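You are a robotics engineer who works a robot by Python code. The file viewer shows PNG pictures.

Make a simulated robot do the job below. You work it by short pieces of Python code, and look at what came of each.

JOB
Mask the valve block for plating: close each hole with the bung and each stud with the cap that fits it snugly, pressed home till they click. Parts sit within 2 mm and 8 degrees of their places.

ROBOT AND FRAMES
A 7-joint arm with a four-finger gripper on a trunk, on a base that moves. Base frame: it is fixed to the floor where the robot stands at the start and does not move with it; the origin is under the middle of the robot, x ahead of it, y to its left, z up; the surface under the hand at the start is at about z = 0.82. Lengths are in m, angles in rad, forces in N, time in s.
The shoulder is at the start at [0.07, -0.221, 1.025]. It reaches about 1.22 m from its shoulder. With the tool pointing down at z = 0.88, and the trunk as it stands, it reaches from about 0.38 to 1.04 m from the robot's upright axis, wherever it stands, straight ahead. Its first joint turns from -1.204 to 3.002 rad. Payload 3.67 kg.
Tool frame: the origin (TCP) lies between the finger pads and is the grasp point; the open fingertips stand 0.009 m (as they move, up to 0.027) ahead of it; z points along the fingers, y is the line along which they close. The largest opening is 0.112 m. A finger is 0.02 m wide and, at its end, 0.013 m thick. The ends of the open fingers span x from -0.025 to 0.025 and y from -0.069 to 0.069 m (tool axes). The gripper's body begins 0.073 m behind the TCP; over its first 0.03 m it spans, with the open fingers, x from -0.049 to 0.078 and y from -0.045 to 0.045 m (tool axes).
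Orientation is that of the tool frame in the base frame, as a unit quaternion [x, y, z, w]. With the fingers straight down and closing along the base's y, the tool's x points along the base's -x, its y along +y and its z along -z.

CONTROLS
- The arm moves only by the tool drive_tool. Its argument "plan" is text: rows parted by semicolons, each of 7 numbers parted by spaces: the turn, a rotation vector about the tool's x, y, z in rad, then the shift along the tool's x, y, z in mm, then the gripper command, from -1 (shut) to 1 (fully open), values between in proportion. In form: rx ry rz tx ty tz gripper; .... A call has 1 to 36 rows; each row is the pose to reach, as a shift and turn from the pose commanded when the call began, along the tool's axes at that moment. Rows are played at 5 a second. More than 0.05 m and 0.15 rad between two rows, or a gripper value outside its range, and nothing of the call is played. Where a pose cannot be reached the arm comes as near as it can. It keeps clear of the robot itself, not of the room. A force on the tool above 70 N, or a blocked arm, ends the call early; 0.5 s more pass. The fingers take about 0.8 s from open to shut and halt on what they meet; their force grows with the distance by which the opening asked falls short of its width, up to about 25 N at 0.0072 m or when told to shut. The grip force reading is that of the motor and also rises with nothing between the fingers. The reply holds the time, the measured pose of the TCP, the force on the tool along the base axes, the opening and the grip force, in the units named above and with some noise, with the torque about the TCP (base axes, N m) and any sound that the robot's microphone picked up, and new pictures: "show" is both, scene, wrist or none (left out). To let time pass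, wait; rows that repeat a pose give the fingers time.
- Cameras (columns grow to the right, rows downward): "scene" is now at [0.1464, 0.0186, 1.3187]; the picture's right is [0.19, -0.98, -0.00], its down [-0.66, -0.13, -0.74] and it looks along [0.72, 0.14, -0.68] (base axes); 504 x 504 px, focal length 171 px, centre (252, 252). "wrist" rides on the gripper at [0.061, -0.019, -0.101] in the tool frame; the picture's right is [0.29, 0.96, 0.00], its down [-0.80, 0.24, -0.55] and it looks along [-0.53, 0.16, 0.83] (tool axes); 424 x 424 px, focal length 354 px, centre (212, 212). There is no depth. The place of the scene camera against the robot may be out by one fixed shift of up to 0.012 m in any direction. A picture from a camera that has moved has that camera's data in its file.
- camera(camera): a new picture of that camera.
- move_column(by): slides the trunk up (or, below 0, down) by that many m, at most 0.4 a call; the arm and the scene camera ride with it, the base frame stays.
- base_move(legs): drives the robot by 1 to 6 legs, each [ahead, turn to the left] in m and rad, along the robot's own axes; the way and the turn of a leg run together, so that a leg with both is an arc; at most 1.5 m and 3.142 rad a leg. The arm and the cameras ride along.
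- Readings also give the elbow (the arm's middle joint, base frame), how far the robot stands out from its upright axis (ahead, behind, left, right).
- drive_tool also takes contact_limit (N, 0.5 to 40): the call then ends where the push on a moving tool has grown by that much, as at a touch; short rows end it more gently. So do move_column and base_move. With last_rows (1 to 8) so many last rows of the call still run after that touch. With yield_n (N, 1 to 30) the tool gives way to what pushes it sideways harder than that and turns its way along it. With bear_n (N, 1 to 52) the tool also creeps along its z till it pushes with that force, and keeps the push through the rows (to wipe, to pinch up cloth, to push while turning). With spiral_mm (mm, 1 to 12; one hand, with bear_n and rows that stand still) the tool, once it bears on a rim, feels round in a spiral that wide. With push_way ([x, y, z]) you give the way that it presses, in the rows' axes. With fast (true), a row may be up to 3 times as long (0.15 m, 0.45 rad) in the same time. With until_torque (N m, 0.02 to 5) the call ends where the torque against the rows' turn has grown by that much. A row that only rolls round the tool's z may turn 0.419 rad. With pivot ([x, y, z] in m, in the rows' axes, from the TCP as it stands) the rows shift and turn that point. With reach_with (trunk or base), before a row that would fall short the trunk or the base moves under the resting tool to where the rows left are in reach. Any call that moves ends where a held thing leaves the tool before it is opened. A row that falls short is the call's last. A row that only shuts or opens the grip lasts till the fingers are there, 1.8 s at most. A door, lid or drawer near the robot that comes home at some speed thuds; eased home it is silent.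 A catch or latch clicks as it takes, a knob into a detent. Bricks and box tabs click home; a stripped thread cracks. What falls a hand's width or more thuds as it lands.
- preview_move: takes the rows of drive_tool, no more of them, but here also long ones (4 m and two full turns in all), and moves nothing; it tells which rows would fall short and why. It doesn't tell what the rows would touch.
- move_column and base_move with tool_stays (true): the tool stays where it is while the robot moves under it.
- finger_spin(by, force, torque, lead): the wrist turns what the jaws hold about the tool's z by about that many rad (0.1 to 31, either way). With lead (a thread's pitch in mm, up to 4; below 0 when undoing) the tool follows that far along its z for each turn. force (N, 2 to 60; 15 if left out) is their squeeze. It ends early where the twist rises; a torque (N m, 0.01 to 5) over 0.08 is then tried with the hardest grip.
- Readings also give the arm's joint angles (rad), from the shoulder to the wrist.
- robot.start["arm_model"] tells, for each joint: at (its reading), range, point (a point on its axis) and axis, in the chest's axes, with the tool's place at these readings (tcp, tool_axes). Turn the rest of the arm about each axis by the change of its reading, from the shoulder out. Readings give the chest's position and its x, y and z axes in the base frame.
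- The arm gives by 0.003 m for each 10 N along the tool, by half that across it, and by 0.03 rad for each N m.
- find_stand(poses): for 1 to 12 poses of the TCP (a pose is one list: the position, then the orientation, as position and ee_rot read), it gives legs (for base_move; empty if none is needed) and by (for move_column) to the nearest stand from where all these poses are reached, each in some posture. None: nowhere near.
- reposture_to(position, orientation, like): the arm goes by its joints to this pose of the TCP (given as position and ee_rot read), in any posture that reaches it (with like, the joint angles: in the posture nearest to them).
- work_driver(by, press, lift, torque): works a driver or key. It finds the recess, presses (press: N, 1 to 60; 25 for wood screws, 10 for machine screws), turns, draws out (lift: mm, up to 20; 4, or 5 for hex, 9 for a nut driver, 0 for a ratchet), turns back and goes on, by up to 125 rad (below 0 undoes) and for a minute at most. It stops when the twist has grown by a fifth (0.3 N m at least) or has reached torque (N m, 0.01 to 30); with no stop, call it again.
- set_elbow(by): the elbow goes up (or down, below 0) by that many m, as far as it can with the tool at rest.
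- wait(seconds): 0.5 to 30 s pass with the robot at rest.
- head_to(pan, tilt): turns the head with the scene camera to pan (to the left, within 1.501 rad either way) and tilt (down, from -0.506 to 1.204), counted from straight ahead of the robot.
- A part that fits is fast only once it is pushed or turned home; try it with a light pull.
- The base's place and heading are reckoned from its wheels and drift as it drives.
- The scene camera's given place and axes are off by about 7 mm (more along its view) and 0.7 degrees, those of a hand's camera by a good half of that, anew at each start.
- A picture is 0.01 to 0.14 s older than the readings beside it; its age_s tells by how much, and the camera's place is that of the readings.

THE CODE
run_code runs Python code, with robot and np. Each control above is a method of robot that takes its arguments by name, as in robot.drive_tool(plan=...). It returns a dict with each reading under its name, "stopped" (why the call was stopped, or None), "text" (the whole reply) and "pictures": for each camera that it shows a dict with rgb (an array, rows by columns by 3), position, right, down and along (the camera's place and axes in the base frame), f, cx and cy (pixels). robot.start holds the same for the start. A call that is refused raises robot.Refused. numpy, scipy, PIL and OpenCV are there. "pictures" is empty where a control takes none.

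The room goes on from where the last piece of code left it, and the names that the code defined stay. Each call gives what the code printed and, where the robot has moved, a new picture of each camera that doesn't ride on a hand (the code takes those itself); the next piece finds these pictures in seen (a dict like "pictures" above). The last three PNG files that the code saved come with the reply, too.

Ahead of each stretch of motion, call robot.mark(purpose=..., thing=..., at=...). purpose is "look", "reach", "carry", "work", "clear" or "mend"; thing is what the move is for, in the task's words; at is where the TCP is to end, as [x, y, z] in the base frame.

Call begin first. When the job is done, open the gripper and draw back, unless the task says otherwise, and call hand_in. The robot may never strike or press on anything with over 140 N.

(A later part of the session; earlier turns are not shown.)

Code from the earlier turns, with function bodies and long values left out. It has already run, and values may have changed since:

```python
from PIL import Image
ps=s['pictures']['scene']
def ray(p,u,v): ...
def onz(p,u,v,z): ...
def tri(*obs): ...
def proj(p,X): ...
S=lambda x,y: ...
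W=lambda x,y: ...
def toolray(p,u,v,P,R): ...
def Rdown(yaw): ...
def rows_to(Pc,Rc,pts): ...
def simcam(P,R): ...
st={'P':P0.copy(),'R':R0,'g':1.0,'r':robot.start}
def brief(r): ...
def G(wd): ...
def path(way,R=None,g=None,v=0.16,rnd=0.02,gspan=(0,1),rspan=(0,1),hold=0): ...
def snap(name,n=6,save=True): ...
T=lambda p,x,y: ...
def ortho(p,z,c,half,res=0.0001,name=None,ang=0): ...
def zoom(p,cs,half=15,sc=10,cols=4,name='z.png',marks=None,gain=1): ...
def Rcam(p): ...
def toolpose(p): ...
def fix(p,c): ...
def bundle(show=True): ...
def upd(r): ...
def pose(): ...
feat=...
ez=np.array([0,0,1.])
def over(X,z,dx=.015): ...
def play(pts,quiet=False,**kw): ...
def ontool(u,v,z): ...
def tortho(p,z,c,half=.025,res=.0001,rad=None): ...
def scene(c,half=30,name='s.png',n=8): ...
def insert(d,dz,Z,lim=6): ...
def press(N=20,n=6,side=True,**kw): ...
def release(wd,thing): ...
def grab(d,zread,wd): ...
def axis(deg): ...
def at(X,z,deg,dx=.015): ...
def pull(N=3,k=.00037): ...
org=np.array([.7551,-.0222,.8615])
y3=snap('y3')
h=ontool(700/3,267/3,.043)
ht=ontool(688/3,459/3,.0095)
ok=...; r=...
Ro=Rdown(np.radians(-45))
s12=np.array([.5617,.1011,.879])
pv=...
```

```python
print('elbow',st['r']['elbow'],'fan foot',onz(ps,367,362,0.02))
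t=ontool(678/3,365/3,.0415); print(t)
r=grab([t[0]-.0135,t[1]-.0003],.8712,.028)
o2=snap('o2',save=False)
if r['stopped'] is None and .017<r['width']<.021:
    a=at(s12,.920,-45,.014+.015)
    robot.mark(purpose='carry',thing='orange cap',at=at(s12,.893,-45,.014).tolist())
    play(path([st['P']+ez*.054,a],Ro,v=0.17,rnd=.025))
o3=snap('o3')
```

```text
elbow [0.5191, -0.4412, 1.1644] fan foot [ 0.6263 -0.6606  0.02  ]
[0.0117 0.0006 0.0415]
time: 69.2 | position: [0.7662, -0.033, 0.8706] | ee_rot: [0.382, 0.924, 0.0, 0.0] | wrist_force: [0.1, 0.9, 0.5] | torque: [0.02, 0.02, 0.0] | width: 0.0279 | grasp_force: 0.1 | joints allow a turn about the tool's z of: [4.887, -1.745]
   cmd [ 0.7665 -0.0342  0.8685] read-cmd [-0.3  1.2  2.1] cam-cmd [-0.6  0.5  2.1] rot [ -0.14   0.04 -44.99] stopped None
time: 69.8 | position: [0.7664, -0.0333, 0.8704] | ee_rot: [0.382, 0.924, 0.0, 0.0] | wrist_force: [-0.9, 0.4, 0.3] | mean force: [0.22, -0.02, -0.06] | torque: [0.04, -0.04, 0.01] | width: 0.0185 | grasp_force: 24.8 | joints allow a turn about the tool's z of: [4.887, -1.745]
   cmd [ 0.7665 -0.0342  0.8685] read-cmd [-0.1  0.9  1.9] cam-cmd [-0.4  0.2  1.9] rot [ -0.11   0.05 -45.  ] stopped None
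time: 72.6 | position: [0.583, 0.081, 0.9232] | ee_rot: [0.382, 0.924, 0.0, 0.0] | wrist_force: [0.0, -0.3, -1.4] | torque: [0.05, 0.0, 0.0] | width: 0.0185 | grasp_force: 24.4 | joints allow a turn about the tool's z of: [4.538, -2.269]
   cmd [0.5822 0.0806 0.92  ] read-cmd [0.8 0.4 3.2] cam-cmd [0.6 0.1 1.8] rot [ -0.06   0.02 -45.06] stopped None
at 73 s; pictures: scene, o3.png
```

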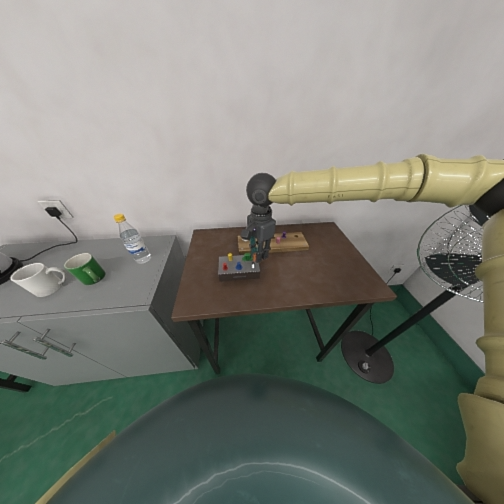

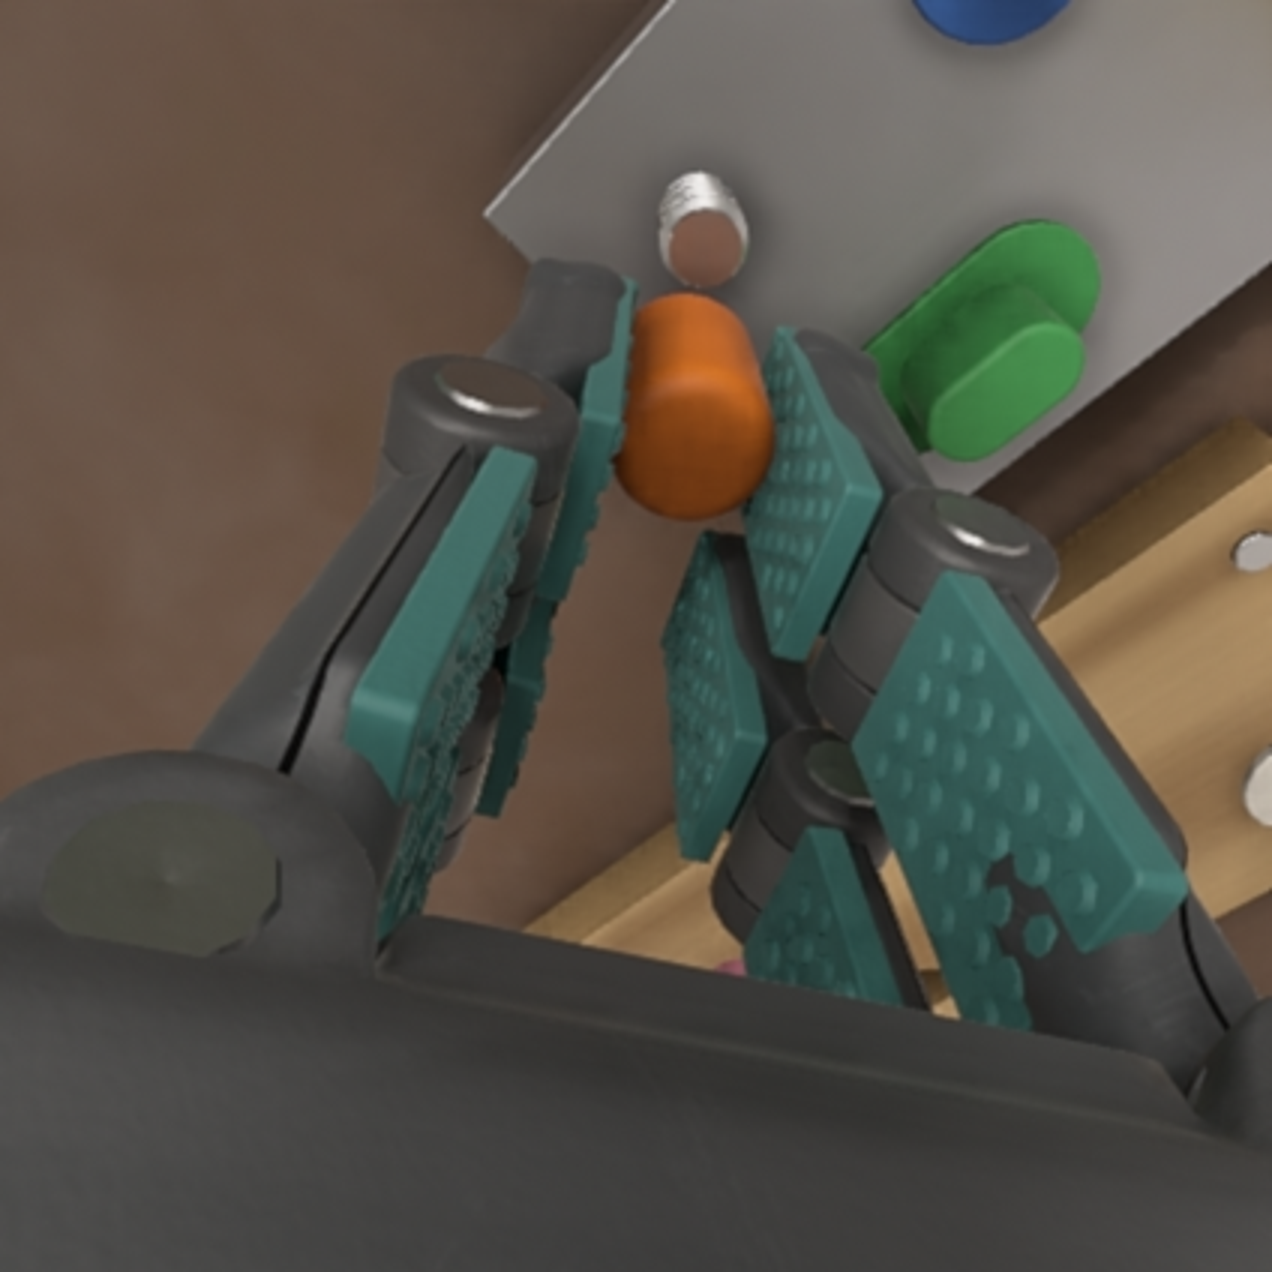

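```python
h=ontool(704.5/3,247.5/3,.043); ht=ontool(692/3,446/3,.0095); print(h,ht,st['r']['elbow'])
Image.fromarray(np.hstack([tortho(o3,.043,h,.015,.000075,rad=.006),tortho(o3,.0095,ht,.015,.000075,rad=.0095),tortho(o3,.0325,ht,.015,.000075,rad=.0095),tortho(o3,.061,h,.015,.000075,rad=.006)])).save('o.png')
print('green handle end',ontool(928/3,425/3,.04))
```

```text
[ 0.0278 -0.0008  0.043 ] [0.0134 0.0006 0.0095] [0.5247, -0.3914, 1.2147]
green handle end [0.0141 0.038  0.04  ]
at 73 s; pictures: o.png
```

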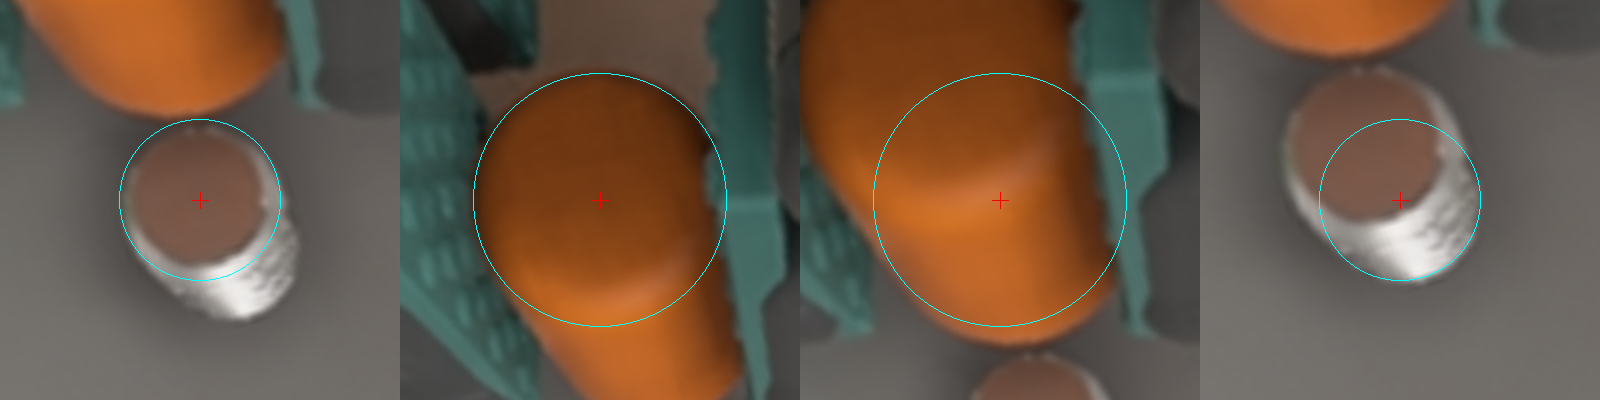

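```python
r=insert([.0126,-.0006],.003,.018,lim=7); ok=False
if r['position'][2]<.9085:
    robot.mark(purpose='work',thing='orange cap onto the thick stud',at=at(s12,.891,-45,.015).tolist())
    r=press(20,n=7)
    if 'snap' in r['text']: ok=pull(3.3,.00043)
print(ok)
o4=snap('o4')
```

```text
time: 74.4 | position: [0.5737, 0.089, 0.9048] | ee_rot: [0.382, 0.924, 0.001, 0.001] | wrist_force: [1.2, 1.3, 0.1] | torque: [0.05, 0.0, -0.01] | width: 0.0185 | grasp_force: 24.9 | joints allow a turn about the tool's z of: [4.538, -2.269]
   cmd [0.5729 0.0891 0.902 ] read-cmd [ 0.8 -0.1  2.8] cam-cmd [-0.4  1.4  2.8] rot [ -0.05  -0.01 -45.06] stopped None
descended 18.4
time: 76.0 | position: [0.5723, 0.0907, 0.8919] | ee_rot: [0.382, 0.924, 0.002, -0.002] | wrist_force: [0.1, -0.3, 20.3] | mean force: [0.34, 0.82, 12.97] | torque: [0.16, 0.13, 0.0] | width: 0.0185 | grasp_force: 24.6 | joints allow a turn about the tool's z of: [4.538, -2.269] | heard: snap
   cmd [0.5731 0.0893 0.902 ] read-cmd [ -0.8   1.4 -10.1] cam-cmd [-0.4  2.  -9.8] rot [  0.16   0.28 -44.95] stopped None
sank 12.9
time: 77.4 | position: [0.5723, 0.0909, 0.892] | ee_rot: [0.382, 0.924, 0.001, -0.001] | wrist_force: [-0.9, 1.8, -5.9] | mean force: [-1.22, 0.93, -5.46] | torque: [0.09, 0.05, -0.02] | width: 0.0185 | grasp_force: 24.8 | joints allow a turn about the tool's z of: [4.538, -2.269]
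   cmd [0.5731 0.0893 0.8928] read-cmd [-0.8  1.6 -0.8] cam-cmd [-0.1  1.9  0.1] rot [ -0.01   0.07 -45.  ] stopped None
rose 0.1 fz -5.46
True
at 77 s; pictures: scene, o4.png
```

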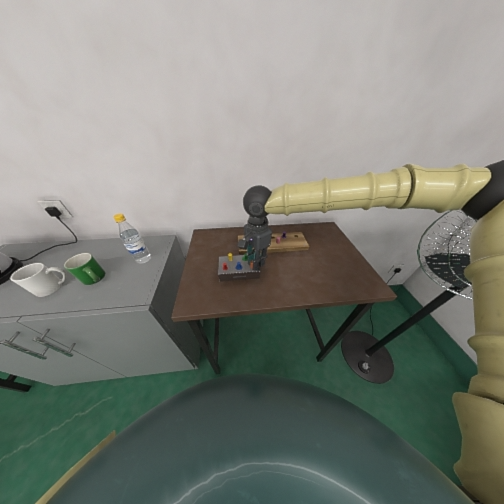

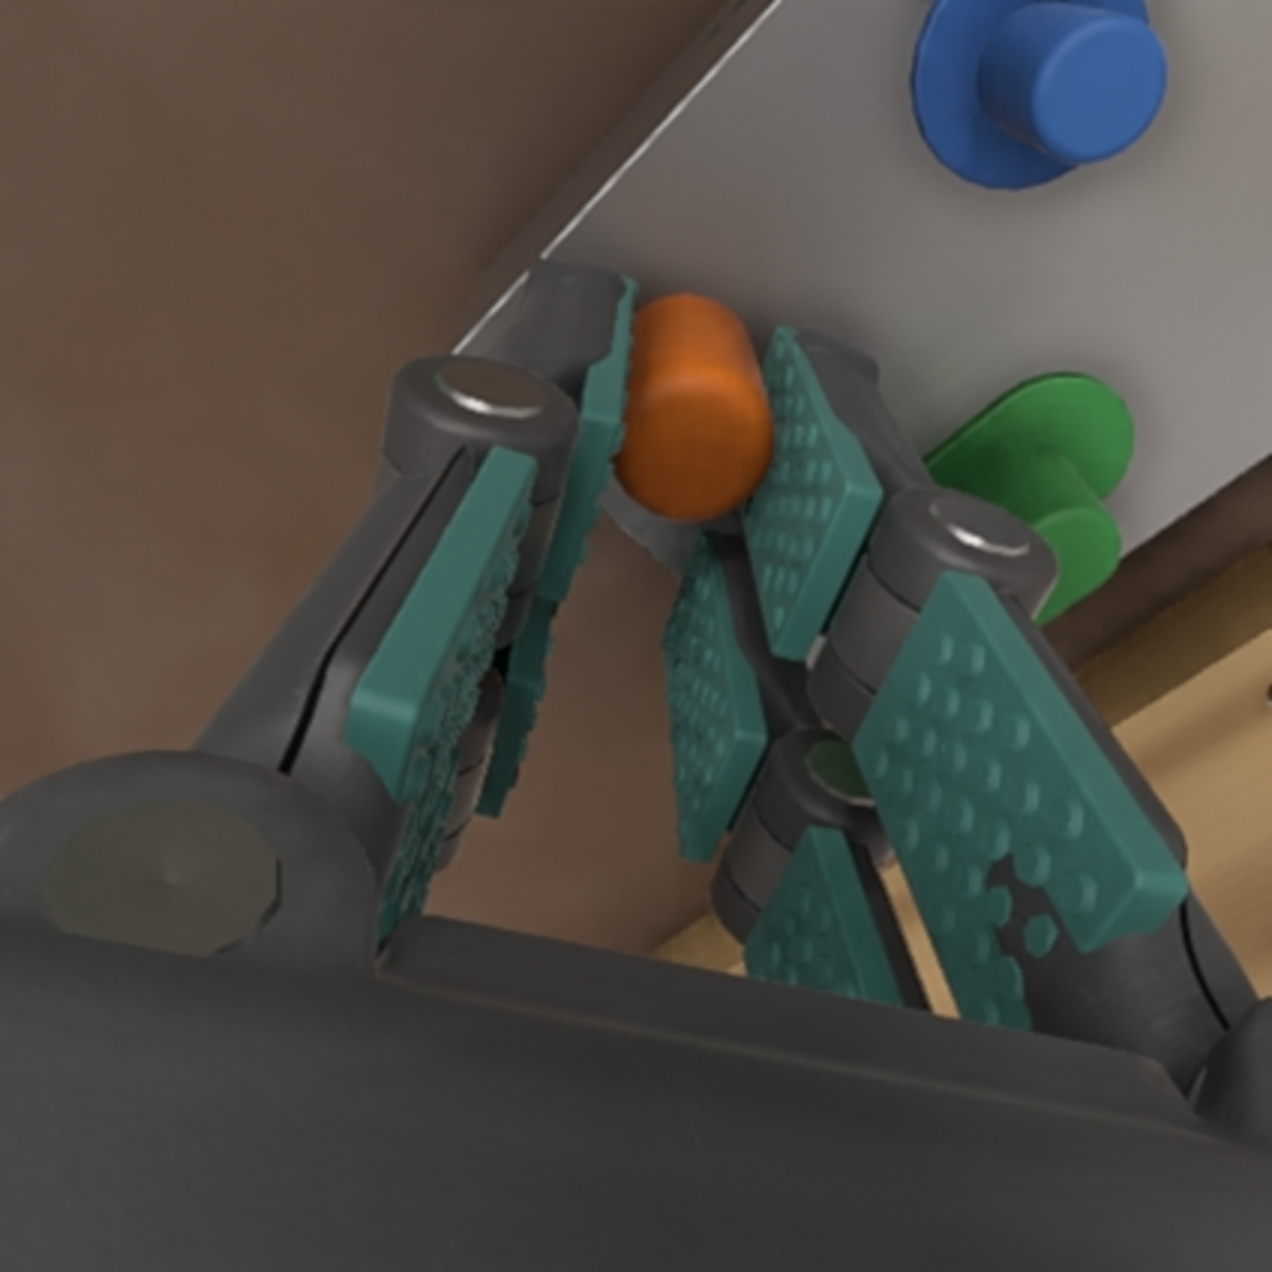

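```python
end=[.525,.16,1.02]
robot.mark(purpose='clear',thing='orange cap and valve block',at=end)
play([(st['P']-ez*.001,st['R'],G(.029))]*2)
play(path([st['P']+ez*.065,end],Ro,1.0,v=0.15,rnd=.03,gspan=(.3,1)))
f1=snap('f1')
scene([.66,.1,.86],half=60);
```

```text
time: 78.2 | position: [0.5713, 0.0899, 0.8948] | ee_rot: [0.382, 0.924, 0.001, -0.001] | wrist_force: [-0.2, 0.0, -0.1] | torque: [0.01, 0.0, 0.05] | width: 0.0287 | grasp_force: 0.0 | joints allow a turn about the tool's z of: [4.538, -2.269]
   cmd [0.5731 0.0893 0.8913] read-cmd [-1.8  0.6  3.5] cam-cmd [-0.5  1.   2.5] rot [  0.1    0.17 -44.95] stopped None
time: 80.5 | position: [0.5258, 0.1605, 1.0223] | ee_rot: [0.382, 0.924, 0.003, 0.0] | wrist_force: [0.5, -0.6, 0.1] | torque: [-0.01, 0.06, -0.03] | width: 0.1119 | grasp_force: 0.0 | joints allow a turn about the tool's z of: [4.363, -2.443]
   cmd [0.525 0.16  1.02 ] read-cmd [0.8 0.5 2.3] cam-cmd [0.  1.1 2.4] rot [  0.22  -0.06 -44.99] stopped None
at 80 s; pictures: scene, f1.png, s.png
```

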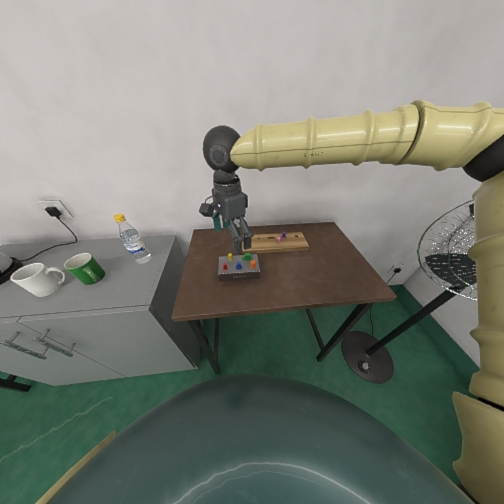

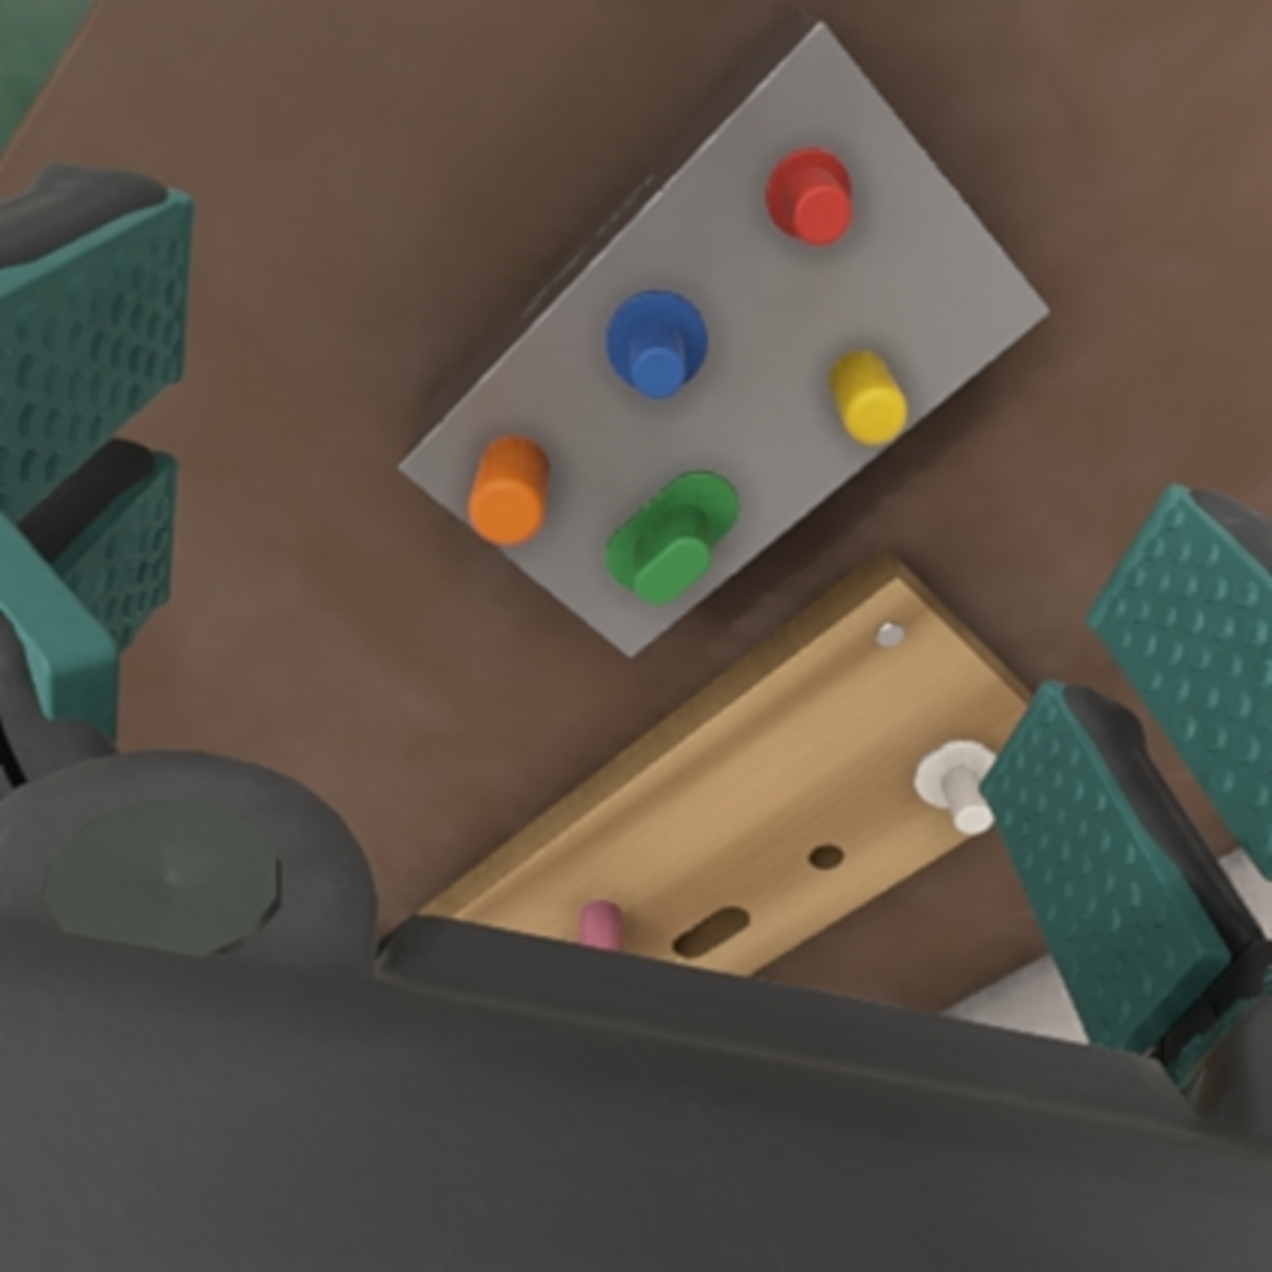

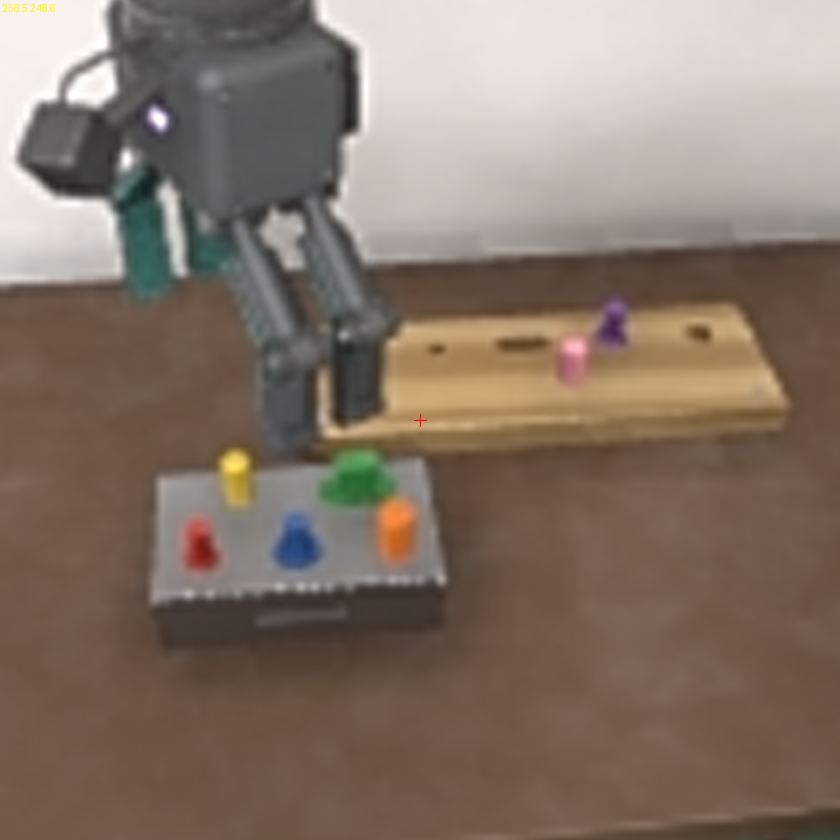

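Request:
hand_in()

```text
Handed in.
```

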